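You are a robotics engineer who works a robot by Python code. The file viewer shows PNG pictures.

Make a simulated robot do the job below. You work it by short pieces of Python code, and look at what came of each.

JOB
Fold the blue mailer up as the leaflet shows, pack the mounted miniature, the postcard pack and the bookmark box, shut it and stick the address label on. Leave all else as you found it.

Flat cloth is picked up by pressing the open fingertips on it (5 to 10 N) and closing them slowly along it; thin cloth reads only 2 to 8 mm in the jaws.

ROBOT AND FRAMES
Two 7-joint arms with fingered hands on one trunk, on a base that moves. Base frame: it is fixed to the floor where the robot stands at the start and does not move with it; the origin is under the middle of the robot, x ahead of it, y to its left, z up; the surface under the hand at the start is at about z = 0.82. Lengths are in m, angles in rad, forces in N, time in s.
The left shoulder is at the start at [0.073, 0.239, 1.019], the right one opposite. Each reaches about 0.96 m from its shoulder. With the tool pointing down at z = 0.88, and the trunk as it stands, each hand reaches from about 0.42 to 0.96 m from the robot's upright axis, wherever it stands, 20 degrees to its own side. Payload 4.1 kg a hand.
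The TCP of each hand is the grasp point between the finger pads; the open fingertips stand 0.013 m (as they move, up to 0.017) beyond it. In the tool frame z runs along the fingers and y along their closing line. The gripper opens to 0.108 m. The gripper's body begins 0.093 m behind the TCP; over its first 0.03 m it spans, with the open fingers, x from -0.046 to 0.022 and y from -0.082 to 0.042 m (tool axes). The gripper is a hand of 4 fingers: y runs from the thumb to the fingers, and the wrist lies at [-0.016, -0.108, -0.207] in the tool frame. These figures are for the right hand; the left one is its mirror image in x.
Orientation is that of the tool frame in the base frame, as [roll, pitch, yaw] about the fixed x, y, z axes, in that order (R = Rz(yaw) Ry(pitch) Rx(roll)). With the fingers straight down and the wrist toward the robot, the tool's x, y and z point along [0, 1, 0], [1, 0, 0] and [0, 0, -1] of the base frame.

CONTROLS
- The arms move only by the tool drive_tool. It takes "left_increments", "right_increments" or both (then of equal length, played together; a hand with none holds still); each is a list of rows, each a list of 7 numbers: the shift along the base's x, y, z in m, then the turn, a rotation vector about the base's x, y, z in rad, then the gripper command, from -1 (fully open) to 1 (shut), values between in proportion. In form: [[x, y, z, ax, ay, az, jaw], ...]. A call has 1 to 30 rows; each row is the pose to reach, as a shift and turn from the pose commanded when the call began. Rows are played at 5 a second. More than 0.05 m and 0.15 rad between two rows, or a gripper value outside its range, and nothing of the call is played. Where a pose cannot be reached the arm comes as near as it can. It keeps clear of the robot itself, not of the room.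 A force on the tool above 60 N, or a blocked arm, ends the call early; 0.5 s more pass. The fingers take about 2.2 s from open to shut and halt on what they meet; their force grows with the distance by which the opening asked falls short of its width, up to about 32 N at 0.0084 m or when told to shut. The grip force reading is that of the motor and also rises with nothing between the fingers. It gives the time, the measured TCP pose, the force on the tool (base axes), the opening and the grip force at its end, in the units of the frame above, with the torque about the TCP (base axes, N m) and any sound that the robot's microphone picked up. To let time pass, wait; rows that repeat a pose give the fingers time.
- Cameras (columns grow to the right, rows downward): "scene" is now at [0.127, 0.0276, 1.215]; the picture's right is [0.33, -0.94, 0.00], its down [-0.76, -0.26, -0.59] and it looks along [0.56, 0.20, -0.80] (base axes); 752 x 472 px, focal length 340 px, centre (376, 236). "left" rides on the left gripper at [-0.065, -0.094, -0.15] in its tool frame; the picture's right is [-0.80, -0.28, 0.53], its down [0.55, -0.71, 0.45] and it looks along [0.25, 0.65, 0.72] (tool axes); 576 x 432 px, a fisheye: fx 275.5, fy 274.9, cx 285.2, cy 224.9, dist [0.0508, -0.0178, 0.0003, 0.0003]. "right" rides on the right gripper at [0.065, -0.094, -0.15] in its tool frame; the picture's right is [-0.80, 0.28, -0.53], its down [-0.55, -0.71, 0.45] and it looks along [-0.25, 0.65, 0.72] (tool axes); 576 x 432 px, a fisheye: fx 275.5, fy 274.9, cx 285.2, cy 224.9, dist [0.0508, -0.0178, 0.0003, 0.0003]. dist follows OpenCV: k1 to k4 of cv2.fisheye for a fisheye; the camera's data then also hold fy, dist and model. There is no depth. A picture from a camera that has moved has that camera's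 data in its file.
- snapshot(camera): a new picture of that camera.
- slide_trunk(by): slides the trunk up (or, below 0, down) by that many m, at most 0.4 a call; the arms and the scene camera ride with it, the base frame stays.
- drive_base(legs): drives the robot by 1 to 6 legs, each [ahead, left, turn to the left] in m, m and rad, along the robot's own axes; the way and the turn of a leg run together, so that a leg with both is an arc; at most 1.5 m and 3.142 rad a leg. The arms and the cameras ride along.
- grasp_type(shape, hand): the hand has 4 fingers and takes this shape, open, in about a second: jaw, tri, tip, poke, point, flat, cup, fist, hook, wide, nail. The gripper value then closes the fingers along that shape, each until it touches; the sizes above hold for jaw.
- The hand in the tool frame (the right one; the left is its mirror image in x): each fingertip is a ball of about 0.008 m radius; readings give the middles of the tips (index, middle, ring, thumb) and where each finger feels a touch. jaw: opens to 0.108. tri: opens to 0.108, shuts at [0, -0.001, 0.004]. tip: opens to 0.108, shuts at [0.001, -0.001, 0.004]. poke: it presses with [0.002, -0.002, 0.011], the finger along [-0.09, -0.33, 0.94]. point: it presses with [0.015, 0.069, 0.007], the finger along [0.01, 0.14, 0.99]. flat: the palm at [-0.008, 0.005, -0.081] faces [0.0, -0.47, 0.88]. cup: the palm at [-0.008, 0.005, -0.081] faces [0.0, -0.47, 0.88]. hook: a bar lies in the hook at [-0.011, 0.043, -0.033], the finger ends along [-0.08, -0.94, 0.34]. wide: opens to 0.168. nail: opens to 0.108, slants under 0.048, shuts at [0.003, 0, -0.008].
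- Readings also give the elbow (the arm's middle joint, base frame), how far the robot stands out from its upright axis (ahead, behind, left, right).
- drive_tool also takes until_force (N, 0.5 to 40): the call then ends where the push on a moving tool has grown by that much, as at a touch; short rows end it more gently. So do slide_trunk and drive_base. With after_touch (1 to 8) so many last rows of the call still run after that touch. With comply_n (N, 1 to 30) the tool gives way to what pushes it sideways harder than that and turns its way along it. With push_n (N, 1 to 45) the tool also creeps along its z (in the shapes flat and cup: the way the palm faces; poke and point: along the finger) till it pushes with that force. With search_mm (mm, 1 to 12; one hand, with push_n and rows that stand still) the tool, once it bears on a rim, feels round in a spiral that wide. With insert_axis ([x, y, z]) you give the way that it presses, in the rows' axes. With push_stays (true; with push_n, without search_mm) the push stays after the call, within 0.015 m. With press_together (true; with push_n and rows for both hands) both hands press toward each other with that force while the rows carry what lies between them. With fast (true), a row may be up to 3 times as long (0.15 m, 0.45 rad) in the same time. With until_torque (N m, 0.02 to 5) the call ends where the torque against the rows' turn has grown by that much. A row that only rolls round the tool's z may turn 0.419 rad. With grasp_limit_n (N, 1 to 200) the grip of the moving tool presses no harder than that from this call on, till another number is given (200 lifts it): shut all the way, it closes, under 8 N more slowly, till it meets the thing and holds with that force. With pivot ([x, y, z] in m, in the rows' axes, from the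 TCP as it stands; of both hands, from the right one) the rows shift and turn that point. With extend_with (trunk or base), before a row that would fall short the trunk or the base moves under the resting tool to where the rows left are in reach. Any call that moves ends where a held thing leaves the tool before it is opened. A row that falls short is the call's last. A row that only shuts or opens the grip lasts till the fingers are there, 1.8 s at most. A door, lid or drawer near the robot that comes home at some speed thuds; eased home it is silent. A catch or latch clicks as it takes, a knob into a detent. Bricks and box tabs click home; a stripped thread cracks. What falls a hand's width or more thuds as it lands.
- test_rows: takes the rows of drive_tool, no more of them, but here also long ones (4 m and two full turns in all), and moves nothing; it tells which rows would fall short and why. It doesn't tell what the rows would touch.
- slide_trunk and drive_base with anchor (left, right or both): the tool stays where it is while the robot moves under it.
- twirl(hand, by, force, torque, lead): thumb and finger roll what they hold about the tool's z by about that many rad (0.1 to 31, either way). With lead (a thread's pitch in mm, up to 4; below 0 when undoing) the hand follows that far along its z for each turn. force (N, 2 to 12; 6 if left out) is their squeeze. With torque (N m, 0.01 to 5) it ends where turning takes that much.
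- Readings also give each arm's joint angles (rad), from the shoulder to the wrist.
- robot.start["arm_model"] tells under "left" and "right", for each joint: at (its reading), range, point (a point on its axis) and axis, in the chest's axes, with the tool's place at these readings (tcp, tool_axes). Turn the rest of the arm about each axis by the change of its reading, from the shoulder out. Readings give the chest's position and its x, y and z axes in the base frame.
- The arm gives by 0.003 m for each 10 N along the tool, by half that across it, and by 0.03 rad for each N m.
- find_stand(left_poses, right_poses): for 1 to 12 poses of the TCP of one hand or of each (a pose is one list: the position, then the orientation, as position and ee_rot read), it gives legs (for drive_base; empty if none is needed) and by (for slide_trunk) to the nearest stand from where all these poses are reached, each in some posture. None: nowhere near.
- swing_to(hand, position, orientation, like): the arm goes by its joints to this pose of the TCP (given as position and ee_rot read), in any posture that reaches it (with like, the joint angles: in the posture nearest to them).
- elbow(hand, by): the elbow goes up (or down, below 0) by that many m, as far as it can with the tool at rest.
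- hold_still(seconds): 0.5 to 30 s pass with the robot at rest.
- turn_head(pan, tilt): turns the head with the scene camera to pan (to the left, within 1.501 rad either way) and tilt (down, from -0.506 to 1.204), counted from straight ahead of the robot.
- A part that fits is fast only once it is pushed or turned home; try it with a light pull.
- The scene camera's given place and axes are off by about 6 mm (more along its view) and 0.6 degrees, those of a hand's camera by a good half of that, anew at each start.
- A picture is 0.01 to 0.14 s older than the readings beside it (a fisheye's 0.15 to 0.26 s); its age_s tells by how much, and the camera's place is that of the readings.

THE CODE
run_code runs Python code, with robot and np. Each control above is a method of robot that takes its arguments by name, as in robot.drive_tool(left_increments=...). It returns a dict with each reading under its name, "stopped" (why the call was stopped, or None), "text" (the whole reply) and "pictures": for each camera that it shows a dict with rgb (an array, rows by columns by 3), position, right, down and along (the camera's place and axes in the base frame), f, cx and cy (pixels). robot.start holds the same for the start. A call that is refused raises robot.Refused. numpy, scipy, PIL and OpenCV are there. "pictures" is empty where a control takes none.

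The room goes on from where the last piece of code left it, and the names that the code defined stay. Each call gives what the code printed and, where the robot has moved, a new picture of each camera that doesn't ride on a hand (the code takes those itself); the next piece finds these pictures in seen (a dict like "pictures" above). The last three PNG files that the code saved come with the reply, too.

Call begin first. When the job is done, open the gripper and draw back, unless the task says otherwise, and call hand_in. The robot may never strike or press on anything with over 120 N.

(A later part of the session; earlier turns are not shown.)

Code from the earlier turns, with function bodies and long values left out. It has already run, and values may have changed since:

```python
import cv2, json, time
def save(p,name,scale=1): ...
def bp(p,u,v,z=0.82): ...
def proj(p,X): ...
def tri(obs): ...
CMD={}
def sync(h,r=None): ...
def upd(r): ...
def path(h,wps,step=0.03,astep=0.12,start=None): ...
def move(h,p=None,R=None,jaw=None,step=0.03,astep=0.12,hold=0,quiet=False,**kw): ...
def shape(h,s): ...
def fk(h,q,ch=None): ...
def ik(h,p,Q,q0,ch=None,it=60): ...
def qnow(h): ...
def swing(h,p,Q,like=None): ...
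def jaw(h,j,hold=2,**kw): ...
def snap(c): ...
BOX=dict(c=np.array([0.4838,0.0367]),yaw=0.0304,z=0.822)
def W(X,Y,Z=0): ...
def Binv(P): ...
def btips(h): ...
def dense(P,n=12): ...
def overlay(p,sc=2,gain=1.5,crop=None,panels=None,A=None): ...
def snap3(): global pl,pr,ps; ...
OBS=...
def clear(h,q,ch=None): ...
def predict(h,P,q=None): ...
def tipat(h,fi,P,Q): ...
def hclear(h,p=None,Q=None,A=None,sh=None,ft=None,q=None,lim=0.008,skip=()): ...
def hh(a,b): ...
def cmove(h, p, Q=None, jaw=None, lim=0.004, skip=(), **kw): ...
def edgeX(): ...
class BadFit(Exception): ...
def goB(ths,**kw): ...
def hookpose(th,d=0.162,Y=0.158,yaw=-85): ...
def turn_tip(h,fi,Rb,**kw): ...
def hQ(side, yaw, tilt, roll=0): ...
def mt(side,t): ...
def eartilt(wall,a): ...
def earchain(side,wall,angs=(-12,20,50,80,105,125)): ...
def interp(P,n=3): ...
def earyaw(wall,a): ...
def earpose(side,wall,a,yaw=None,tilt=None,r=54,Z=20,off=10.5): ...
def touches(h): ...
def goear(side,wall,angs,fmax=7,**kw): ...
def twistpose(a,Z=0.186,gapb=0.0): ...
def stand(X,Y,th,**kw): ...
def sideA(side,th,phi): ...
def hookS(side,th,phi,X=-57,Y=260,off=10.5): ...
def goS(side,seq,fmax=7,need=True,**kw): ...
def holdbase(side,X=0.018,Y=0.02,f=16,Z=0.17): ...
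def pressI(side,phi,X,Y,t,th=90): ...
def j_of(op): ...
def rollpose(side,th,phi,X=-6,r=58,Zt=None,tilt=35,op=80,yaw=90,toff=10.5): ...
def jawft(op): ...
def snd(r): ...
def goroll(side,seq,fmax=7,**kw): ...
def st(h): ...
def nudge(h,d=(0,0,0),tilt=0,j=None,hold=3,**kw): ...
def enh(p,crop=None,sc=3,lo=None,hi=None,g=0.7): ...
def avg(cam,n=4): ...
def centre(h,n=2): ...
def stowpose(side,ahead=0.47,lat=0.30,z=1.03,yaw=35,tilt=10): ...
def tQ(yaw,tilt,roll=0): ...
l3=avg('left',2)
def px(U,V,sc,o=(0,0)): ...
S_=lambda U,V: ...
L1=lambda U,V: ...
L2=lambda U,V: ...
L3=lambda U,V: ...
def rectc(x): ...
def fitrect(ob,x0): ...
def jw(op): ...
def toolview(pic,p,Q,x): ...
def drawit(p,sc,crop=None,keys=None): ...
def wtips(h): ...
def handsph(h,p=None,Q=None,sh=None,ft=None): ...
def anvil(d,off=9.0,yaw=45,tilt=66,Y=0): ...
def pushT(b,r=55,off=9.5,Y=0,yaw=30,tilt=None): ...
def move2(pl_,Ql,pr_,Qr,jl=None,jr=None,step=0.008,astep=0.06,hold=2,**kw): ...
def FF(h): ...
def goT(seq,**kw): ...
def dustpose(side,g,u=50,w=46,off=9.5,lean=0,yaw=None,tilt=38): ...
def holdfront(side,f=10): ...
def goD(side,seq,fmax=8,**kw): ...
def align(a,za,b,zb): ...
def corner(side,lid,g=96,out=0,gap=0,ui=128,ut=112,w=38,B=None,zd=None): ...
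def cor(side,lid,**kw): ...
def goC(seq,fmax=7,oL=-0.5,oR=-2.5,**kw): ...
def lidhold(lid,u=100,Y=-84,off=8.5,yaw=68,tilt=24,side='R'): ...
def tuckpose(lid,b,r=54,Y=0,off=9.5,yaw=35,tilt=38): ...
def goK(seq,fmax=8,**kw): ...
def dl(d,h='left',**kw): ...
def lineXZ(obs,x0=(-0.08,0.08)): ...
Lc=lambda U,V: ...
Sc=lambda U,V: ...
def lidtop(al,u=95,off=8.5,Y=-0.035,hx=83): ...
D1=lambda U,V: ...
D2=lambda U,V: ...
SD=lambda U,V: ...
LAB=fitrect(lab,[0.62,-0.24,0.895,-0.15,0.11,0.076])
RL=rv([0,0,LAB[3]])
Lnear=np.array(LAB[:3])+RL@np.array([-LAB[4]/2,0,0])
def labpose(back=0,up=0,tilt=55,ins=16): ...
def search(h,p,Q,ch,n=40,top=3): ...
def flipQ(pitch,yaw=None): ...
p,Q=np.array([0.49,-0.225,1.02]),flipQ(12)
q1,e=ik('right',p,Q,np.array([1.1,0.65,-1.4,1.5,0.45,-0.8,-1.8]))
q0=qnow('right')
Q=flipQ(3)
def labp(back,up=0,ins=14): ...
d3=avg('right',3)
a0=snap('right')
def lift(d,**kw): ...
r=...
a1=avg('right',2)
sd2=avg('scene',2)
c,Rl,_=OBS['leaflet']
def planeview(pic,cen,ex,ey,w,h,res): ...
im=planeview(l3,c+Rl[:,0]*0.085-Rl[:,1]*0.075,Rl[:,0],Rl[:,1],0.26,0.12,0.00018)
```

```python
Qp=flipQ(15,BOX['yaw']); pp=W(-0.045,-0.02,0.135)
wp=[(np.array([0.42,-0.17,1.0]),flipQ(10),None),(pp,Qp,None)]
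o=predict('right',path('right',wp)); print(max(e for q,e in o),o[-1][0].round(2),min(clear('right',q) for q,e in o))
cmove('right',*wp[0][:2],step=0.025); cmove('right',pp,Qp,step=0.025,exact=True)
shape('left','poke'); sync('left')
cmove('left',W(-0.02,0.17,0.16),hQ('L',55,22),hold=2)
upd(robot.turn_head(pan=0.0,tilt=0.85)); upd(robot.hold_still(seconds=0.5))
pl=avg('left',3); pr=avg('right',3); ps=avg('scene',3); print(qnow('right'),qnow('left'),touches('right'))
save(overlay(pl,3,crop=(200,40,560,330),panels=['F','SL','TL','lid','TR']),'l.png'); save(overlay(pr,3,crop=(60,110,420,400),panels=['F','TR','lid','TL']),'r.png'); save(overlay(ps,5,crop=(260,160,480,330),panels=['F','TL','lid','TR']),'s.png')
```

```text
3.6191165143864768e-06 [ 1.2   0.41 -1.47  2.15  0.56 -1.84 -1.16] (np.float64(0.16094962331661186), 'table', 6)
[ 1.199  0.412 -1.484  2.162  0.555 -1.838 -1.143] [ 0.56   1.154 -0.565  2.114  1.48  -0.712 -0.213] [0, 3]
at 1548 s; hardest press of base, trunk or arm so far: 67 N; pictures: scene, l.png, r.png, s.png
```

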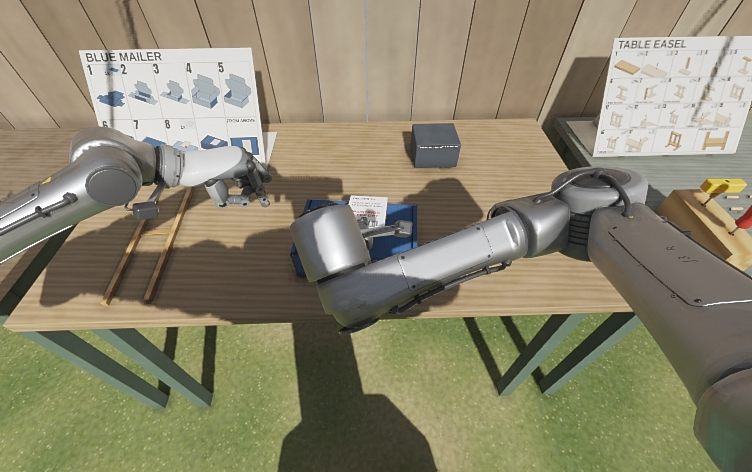

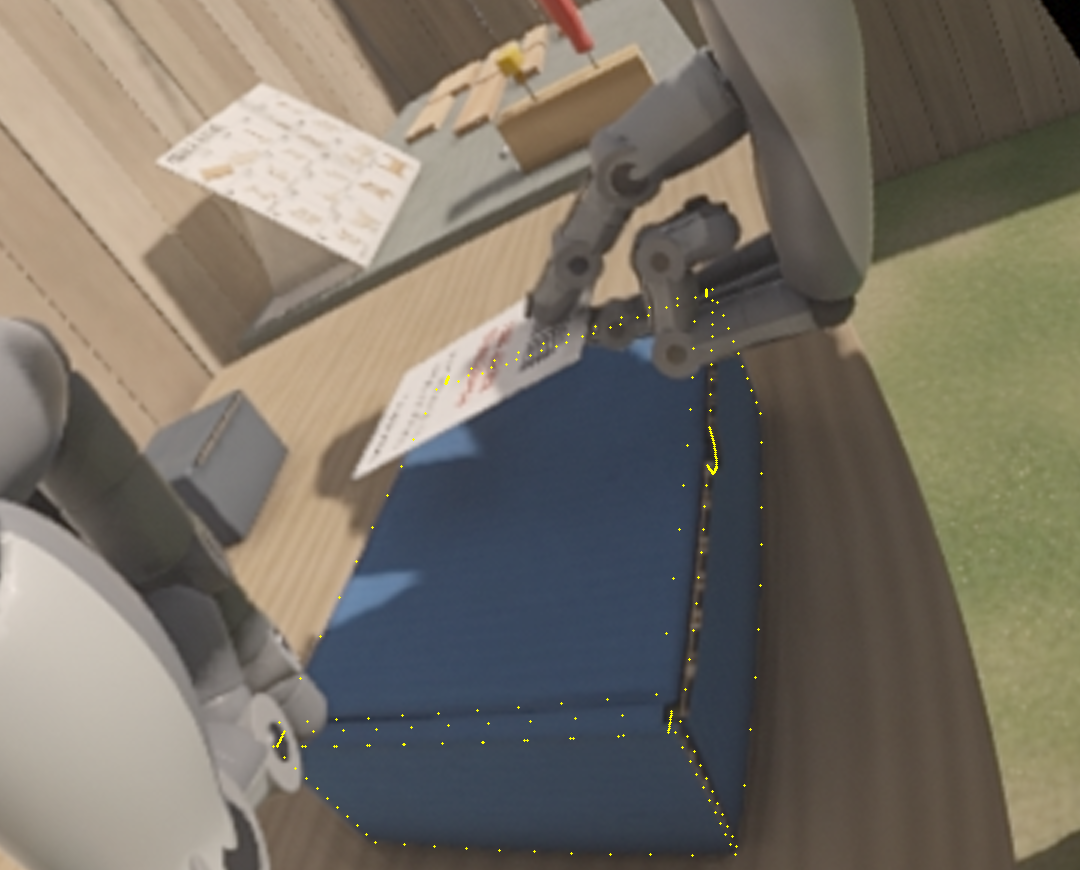

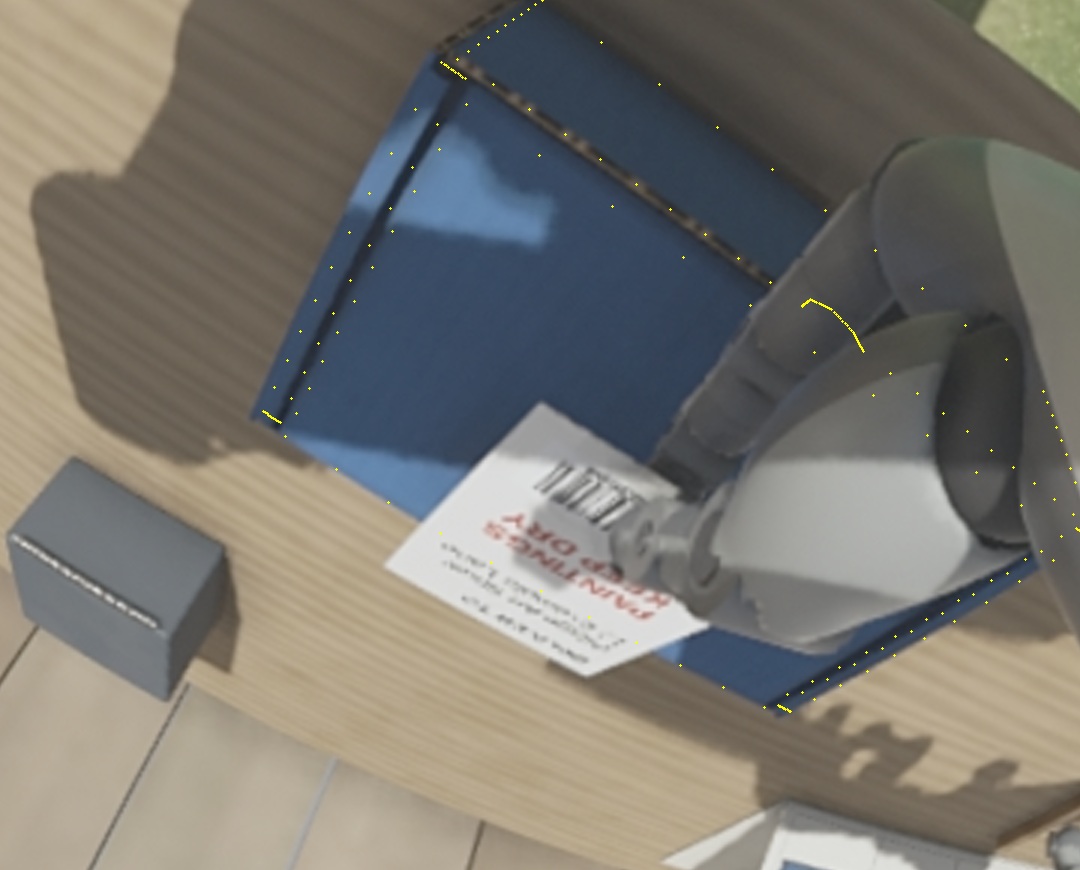

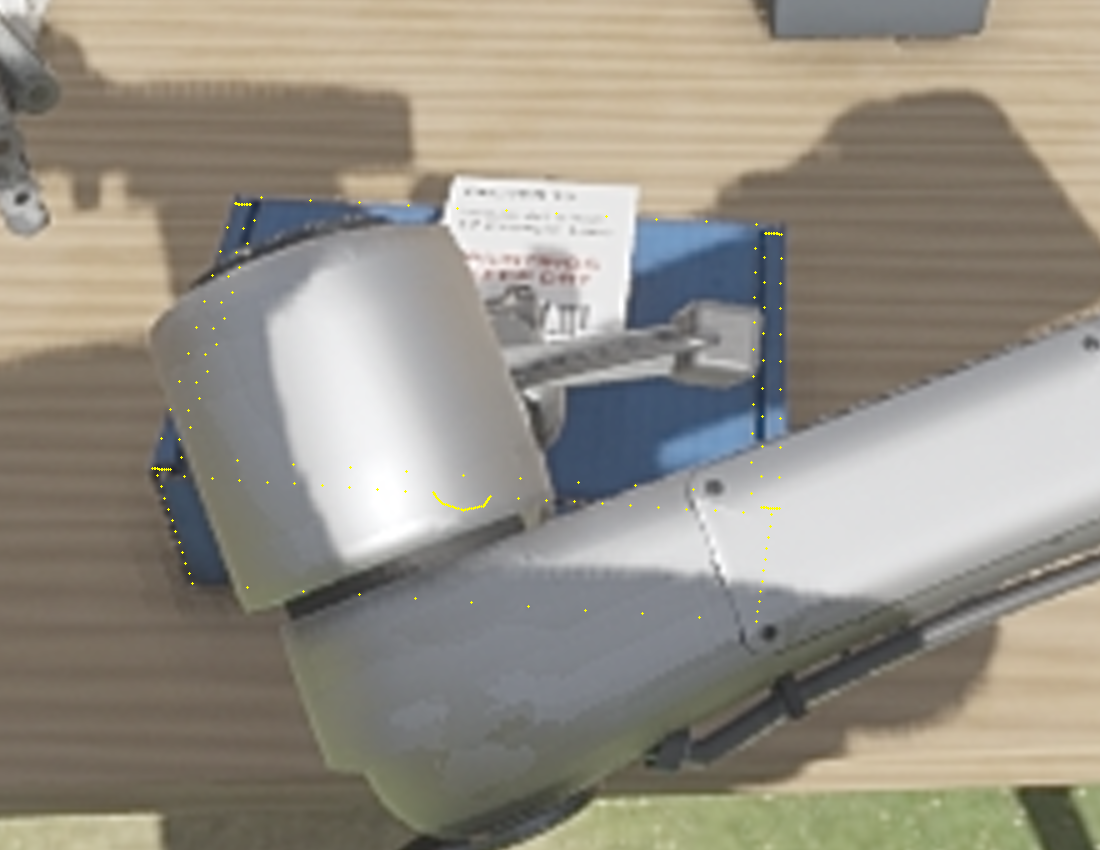

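```python
import inspect
print(BOX)
ps,pl,pr=snap3()
save(ps['rgb'],'s.png') if False else None
```

```text
{'c': array([0.3206, 0.0128]), 'yaw': np.float64(-0.21540594999382728), 'z': 0.8205}
at 1548 s; hardest press of base, trunk or arm so far: 67 N; pictures: none, as the robot has not moved
```

```python
from PIL import Image
Image.fromarray(cv2.resize(ps['rgb'],None,fx=2,fy=2,interpolation=cv2.INTER_CUBIC)).save('s.png')
Image.fromarray(cv2.resize(pl['rgb'],None,fx=2,fy=2,interpolation=cv2.INTER_CUBIC)).save('l.png')
Image.fromarray(cv2.resize(pr['rgb'],None,fx=2,fy=2,interpolation=cv2.INTER_CUBIC)).save('r.png')
obs={'near-right':[(pr,*px(541,402,3,(60,110))),(pl,*px(527,297,3,(200,40)))],
'far-right':[(pr,*px(384,566,3,(60,110))),(pl,*px(406,373,3,(200,40))),(ps,*px(639,186,5,(260,160)))],
'far-left':[(pr,*px(588,677,3,(60,110))),(pl,*px(353,479,3,(200,40))),(ps,*px(455,177,5,(260,160)))]}
for k,o in obs.items():
    X,res=tri(o); print(k,np.round(Binv(X)*1000,1),res)
print(btips('right'),btips('left'))
```

```text
near-right [-28.3 -54.5 124.1] [array([-8.5, 14.4]), array([9.3, 2.7])]
far-right [ 56.2 -59.3 116.3] [array([ 0.3, -0.1]), array([-0.2, -0.1]), array([0.1, 0.1])]
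far-left [ 56.1  17.2 116. ] [array([ 0.4, -0.2]), array([-0.4, -0.1]), array([0.2, 0.1])]
[[ -42.7  -20.   129. ]
 [-107.7   -9.6  154.9]
 [-112.8    8.4  157.3]
 [ -41.1  -19.1  140.3]] [[-22.2 167.7 155.4]
 [-25.3 193.8 204.2]
 [-15.1 208.9 210.4]
 [-35.6 182.  197.1]]
at 1548 s; hardest press of base, trunk or arm so far: 67 N; pictures: s.png, l.png, r.png
```

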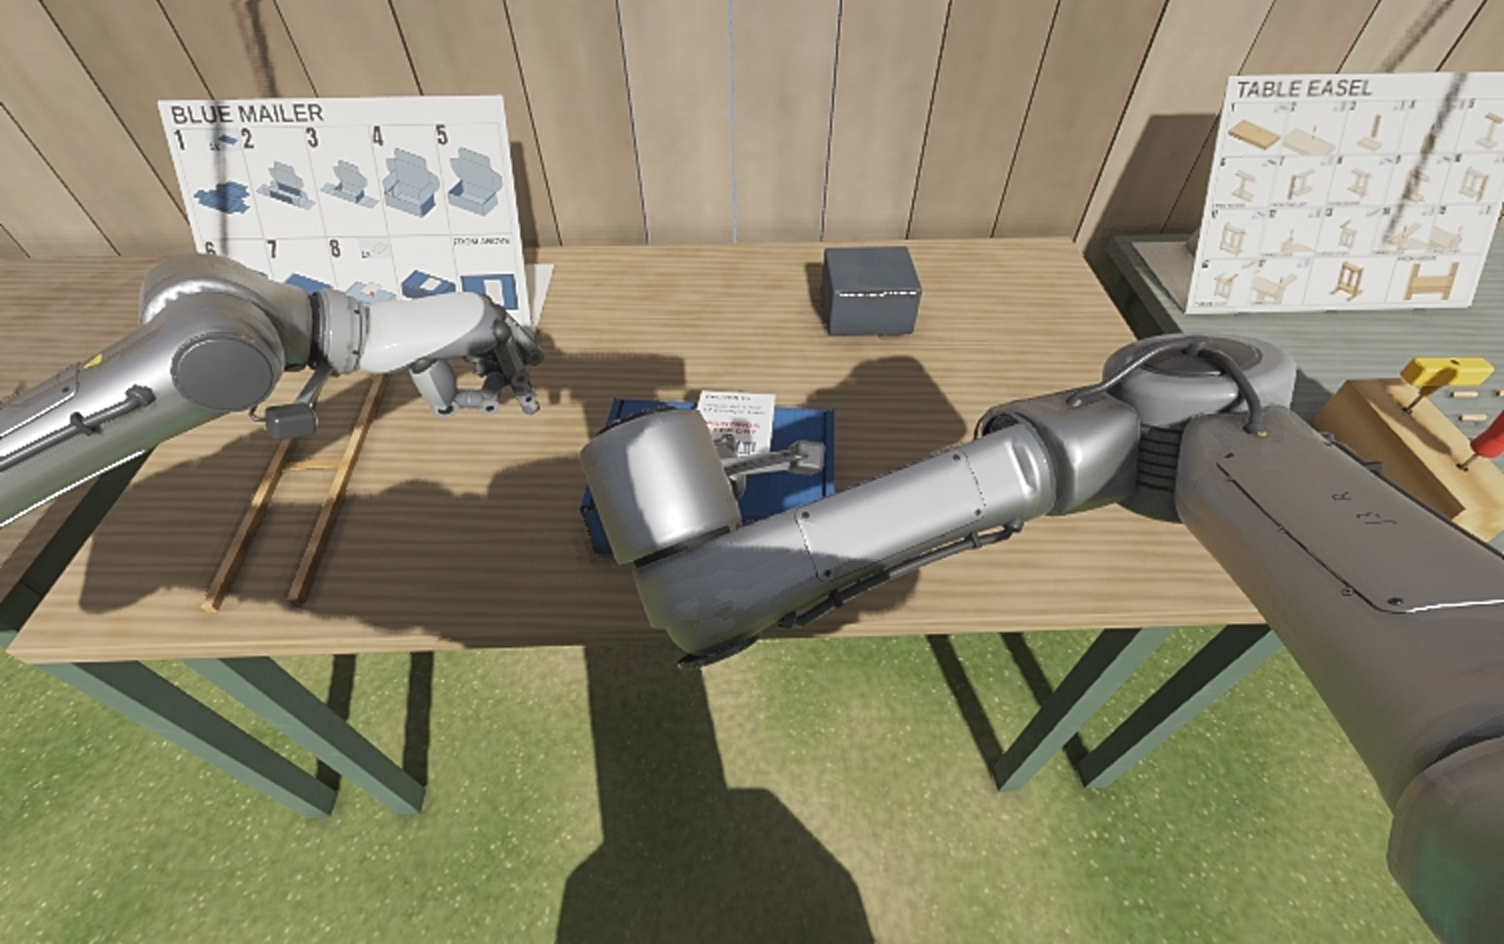

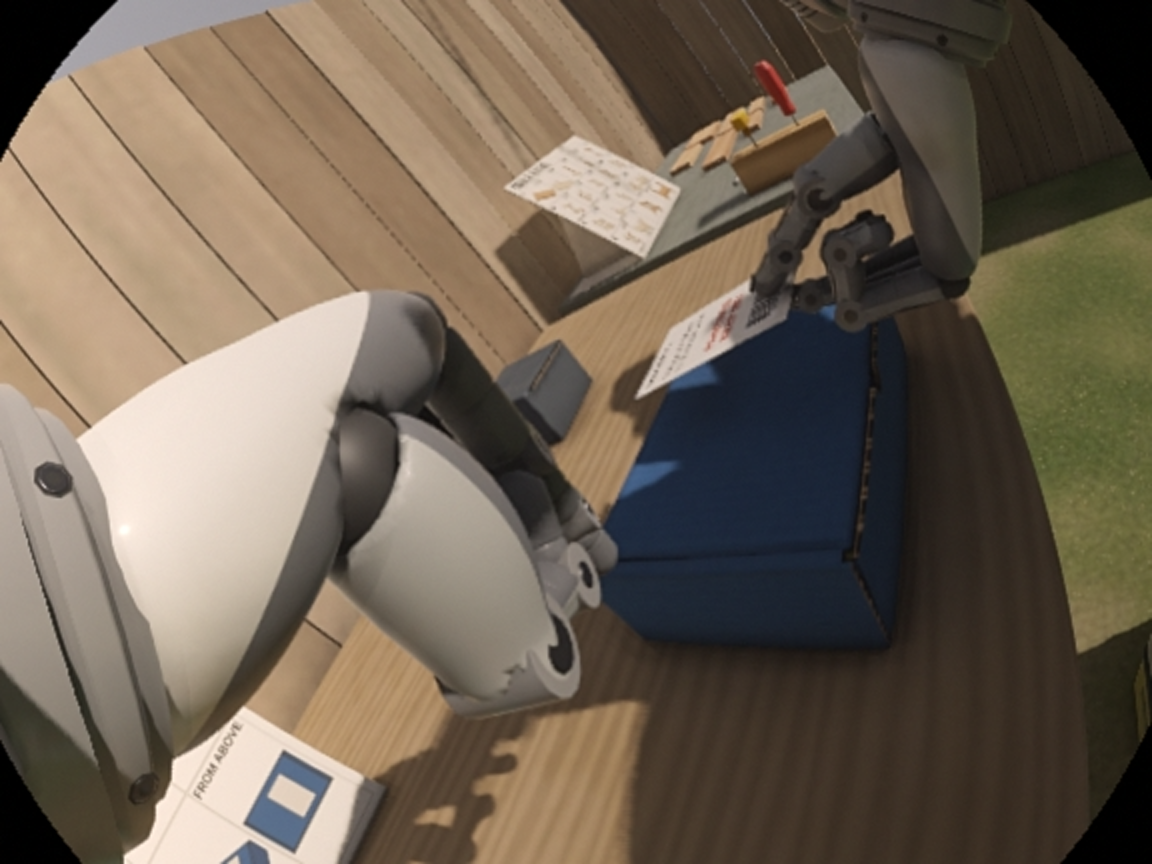

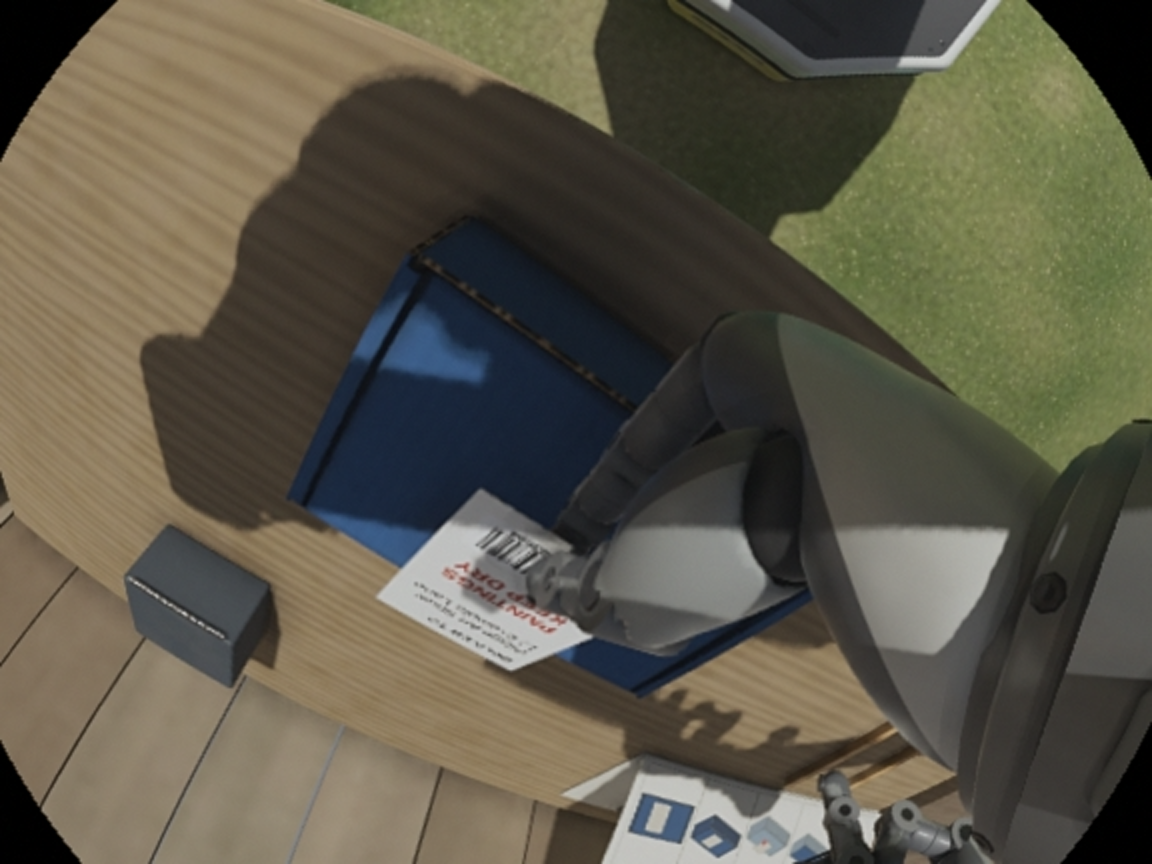

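```python
Qp=CMD['right'][1]
print(np.round(Binv(CMD['right'][0])*1000,1))
for z in (0.105,0.097,0.092):
    p=W(-0.044,-0.019,z)
    P=path('right',[(p,Qp,None)],0.012,0.08); pr_=predict('right',P)
    print(z,np.round(pr_[-1][0],2),hclear('right',p,Qp,q=pr_[-1][0],lim=0.02))
for yaw,tilt in ((55,22),(70,25),(85,25),(70,15)):
    Q=hQ('L',yaw,tilt); p=tipat('left',0,W(0.048,-0.02,0.090),Q)
    P=path('left',[(W(0.04,0.06,0.16),Q,None),(p+[0,0,0.04],Q,None),(p,Q,None)],0.012,0.08); pr_=predict('left',P)
    print(yaw,tilt,np.round(pr_[-1][0],2),pr_[-1][1:],hclear('left',p,Q,q=pr_[-1][0],lim=0.02),hh(handsph('left',p,Q),handsph('right',W(-0.044,-0.019,0.097),Qp)))
```

```text
[-45. -20. 135.]
0.105 [ 1.17  0.4  -1.53  2.11  0.51 -1.78 -1.15] {'F': (-1, 'mid1'), 'lid': (3, 'idx2'), 'tuck': (3, 'idx2')}
0.097 [ 1.16  0.4  -1.55  2.09  0.49 -1.77 -1.14] {'F': (-2, 'idx1'), 'lid': (-5, 'idx2'), 'tuck': (-5, 'idx2')}
0.092 [ 1.15  0.4  -1.56  2.09  0.48 -1.76 -1.14] {'F': (-5, 'idx1'), 'lid': (-9, 'idx2'), 'tuck': (-9, 'idx2')}
55 22 [ 0.74  0.65 -0.83  1.86  0.96 -0.75  0.05] (np.float64(0.00010940925546475644),) {'lid': (3, 'idx3')} (49, 'th2', 'th3')
70 25 [ 0.81  0.68 -0.8   1.73  1.5  -0.75 -0.49] (np.float64(0.00010904592435953661),) {'lid': (3, 'idx3')} (60, 'th2', 'th3')
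85 25 [ 0.89  0.6  -0.72  1.5   1.82 -1.01 -0.91] (np.float64(0.00011572102346021418),) {'lid': (3, 'idx3')} (70, 'idx2', 'th3')
70 15 [ 0.9   0.67 -0.87  1.72  1.39 -0.87 -0.34] (np.float64(0.00010225864870086518),) {'lid': (3, 'idx3')} (60, 'th2', 'th3')
at 1548 s; hardest press of base, trunk or arm so far: 67 N; pictures: none, as the robot has not moved
```

```python
Qp=flipQ(20,BOX['yaw'])
for z in (0.112,0.105,0.102):
    p=W(-0.042,-0.019,z); P=path('right',[(p,Qp,None)],0.012,0.08); pr_=predict('right',P)
    print(z,np.round(pr_[-1][0],2),hclear('right',p,Qp,q=pr_[-1][0],lim=0.02))
r=cmove('right',W(-0.042,-0.019,0.113),Qp); print(r['stopped'],FF('right'),btips('right'))
QL=hQ('L',70,22)
r=cmove('left',tipat('left',0,W(0.048,0.03,0.15),QL),QL); print(r['stopped'],btips('left')[0])
robot.hold_still(seconds=0.6)
ps,pl,pr=snap3()
save(ps,'s.png',2); save(pl,'l.png',2); save(pr,'r.png',2)
```

```text
0.112 [ 1.18  0.41 -1.46  2.11  0.62 -1.77 -1.19] {'F': (7, 'mid1'), 'lid': (10, 'mid1'), 'tuck': (10, 'mid1')}
0.105 [ 1.17  0.41 -1.47  2.1   0.61 -1.76 -1.18] {'F': (1, 'mid1'), 'lid': (5, 'idx2'), 'tuck': (5, 'idx2')}
0.102 [ 1.17  0.41 -1.48  2.1   0.61 -1.76 -1.18] {'F': (-1, 'mid1'), 'lid': (2, 'idx2'), 'tuck': (2, 'idx2')}
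None [-1.1  0.9  0. ] [[ -40.6  -20.3  103.7]
 [-102.9   -9.9  135.5]
 [-107.8    8.1  138.3]
 [ -38.   -19.5  114.8]]
None [ 45.9  30.8 149.3]
at 1551 s; hardest press of base, trunk or arm so far: 67 N; pictures: scene, s.png, l.png, r.png
```

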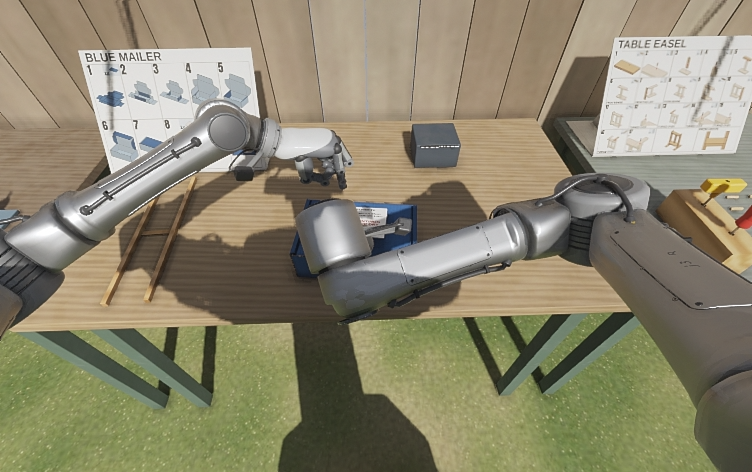

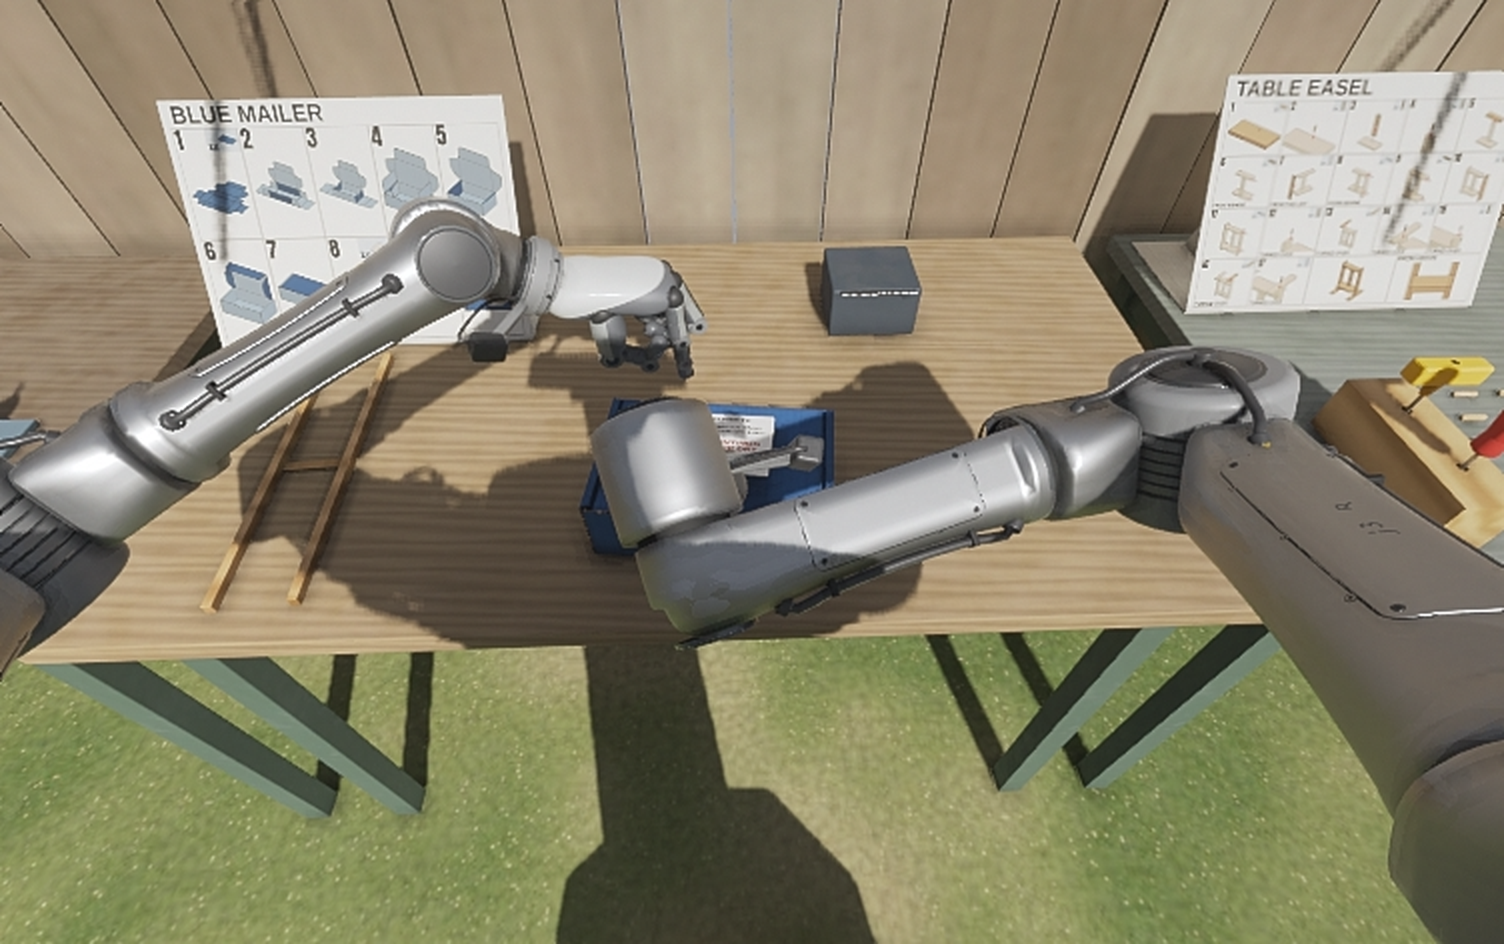

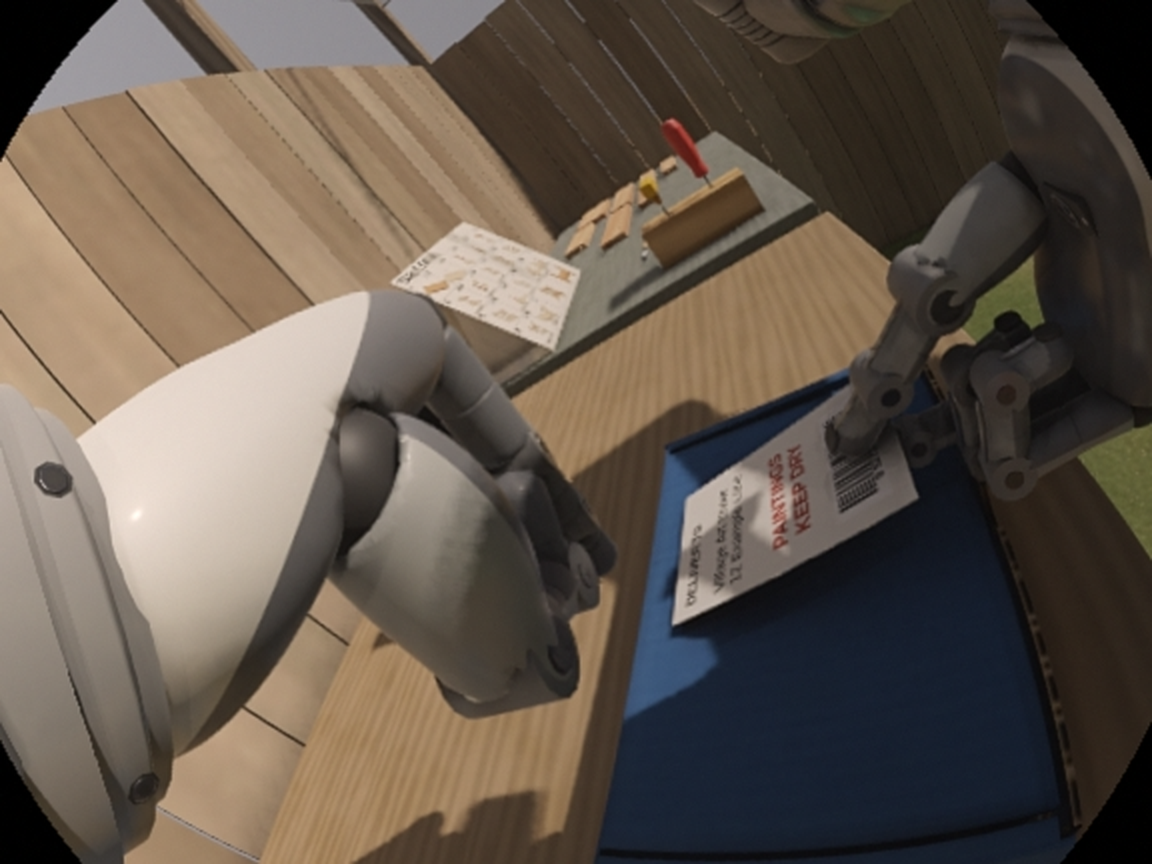

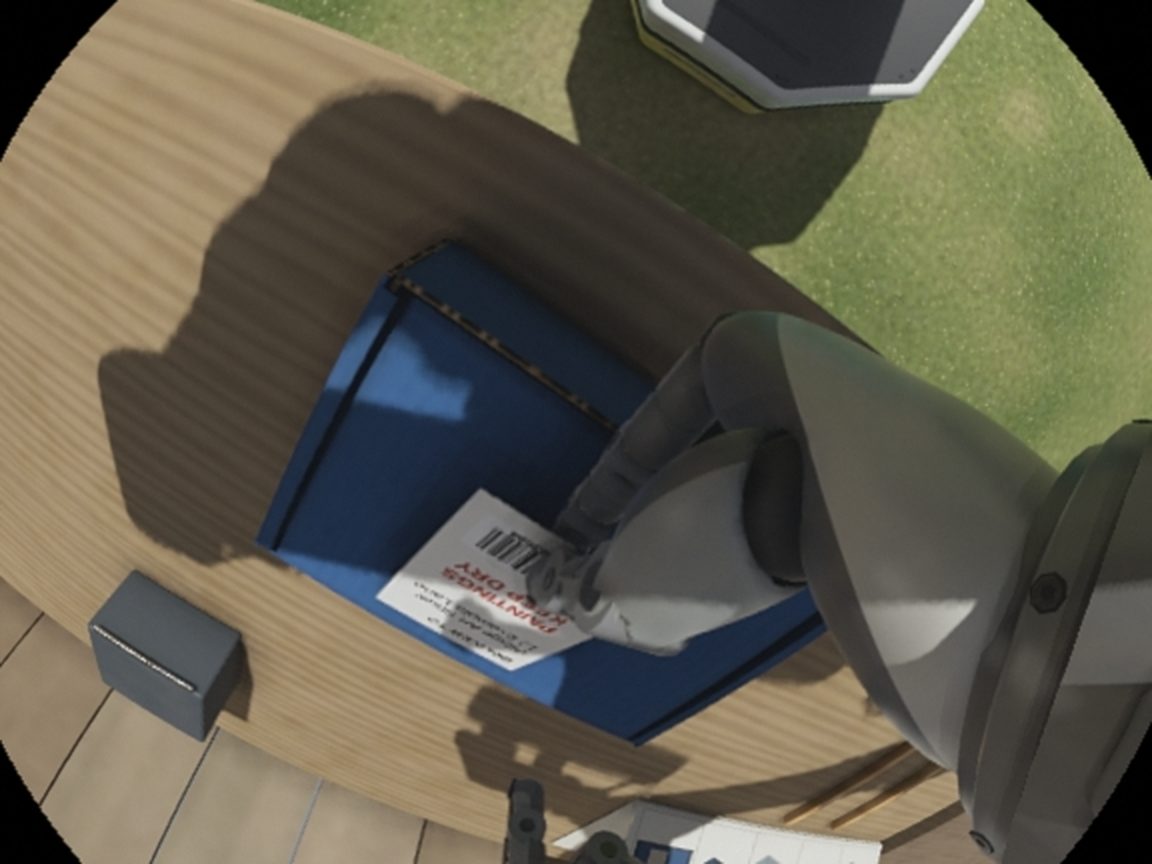

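```python
def P2(U,V): return px(U,V,2)
obs={'far-right':[(pr,*P2(376,597)),(pl,*P2(686,498)),(ps,*P2(775,417))],
'far-left':[(pr,*P2(512,671)),(pl,*P2(672,625))],
'near-right':[(pr,*P2(481,489))],'near-left':[(pl,*P2(918,498))]}
for k,o in obs.items():
    if len(o)>1:
        X,res=tri(o); print(k,np.round(Binv(X)*1000,1),res)
    else:
        for z in (0.112,0.116,0.12): print(k,np.round(Binv(bp(*o[0],BOX['z']+z))*1000,1))
save(overlay(pl,2,panels=['lid','F']),'l.png'); save(overlay(pr,2,panels=['lid','F']),'r.png')
```

```text
far-right [ 56.5 -60.5  82.9] [array([ 0.7, -0. ]), array([-0.7, -0.3]), array([0.2, 0.2])]
far-left [56.7 16.3 82.3] [array([ 0.5, -0.6]), array([-0.8, -0.4])]
near-right [-51.7 -59.7 112. ]
near-right [-54.7 -60.5 116. ]
near-right [-57.6 -61.3 120. ]
near-left [-54.6  16.6 112. ]
near-left [-54.7  20.3 116. ]
near-left [-54.8  23.9 120. ]
at 1551 s; hardest press of base, trunk or arm so far: 67 N; pictures: l.png, r.png
```

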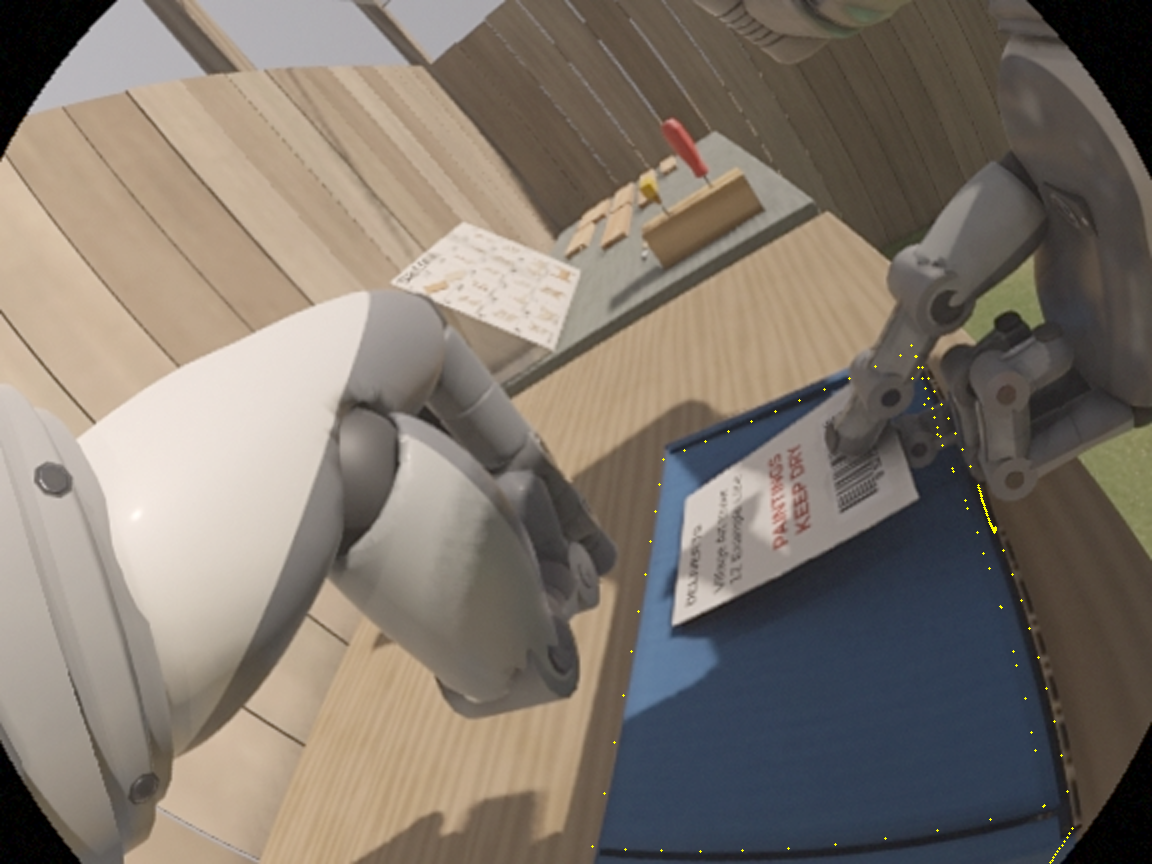

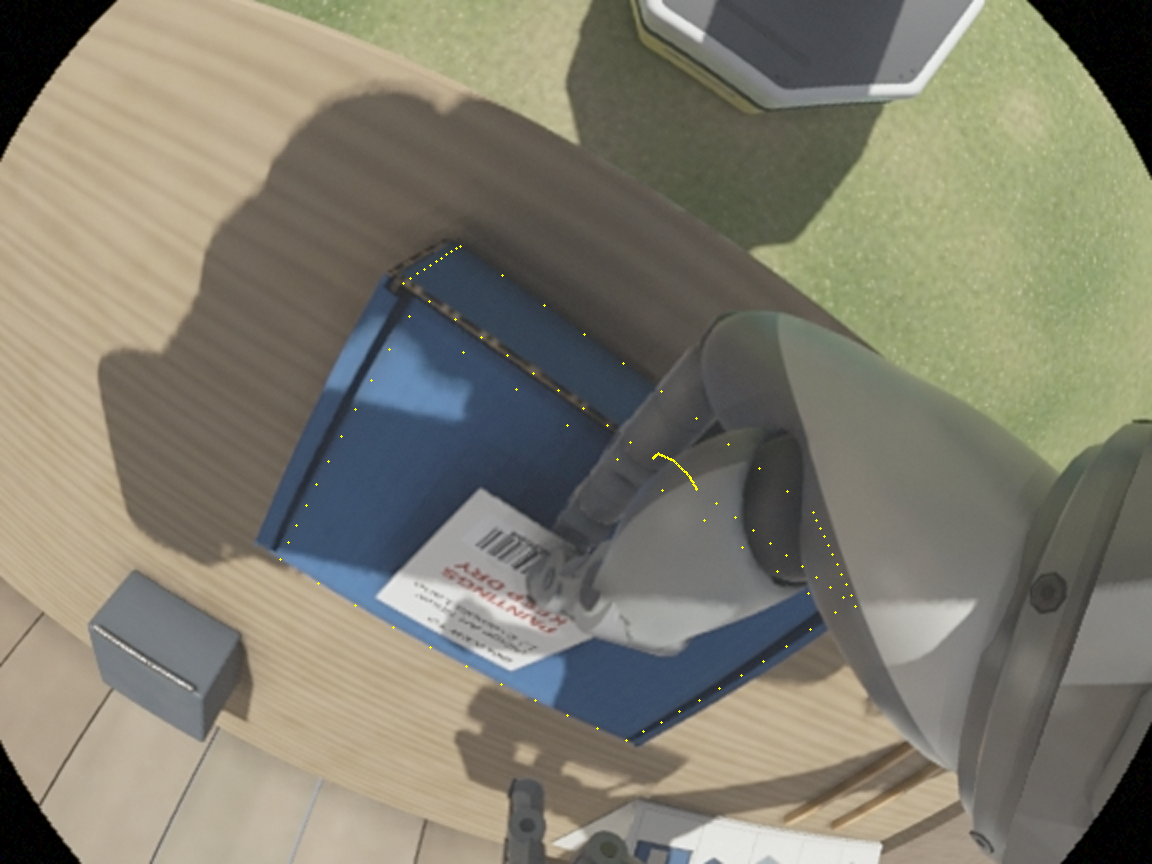

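```python
F0r=FF('right')
dl([0.3,2,-1],'right'); dl([0,0,-2.5],'right'); dl([0,0,-2],'right')
print(btips('right'))
r=cmove('left',tipat('left',0,W(0.051,-0.02,0.11),QL),QL); print(r['stopped'],btips('left')[0])
r=cmove('left',tipat('left',0,W(0.051,-0.02,0.094),QL),QL,exact=True); print(r['stopped'],btips('left')[0],FF('left'))
robot.hold_still(seconds=0.6)
ps,pl,pr=snap3()
save(ps,'s.png',2); save(pl,'l.png',2); save(pr,'r.png',2)
```

```text
[0.3, 2, -1] L [ 0.2 -0.1 -0. ] [ 46.2  30.8 149.1] [] R [ 0.2 -0.   0.1] [0, 3]  []
[0, 0, -2.5] L [-0.   0.1  0. ] [ 46.2  30.8 149.1] [] R [-0.1 -0.2  0.2] [0, 3]  []
[0, 0, -2] L [-0.  -0.1 -0.2] [ 46.2  30.8 149.1] [] R [-0.1 -0.4 -0.1] [0, 3]  []
[[ -39.5  -18.    99.5]
 [-101.7   -7.5  131.3]
 [-106.6   10.5  134.1]
 [ -36.8  -17.2  110.6]]
None [ 48.2 -20.2 111.4]
None [ 50.2 -20.7  94.2] [ 0.3 -0.1 -0.4]
at 1557 s; hardest press of base, trunk or arm so far: 67 N; pictures: scene, s.png, l.png, r.png
```

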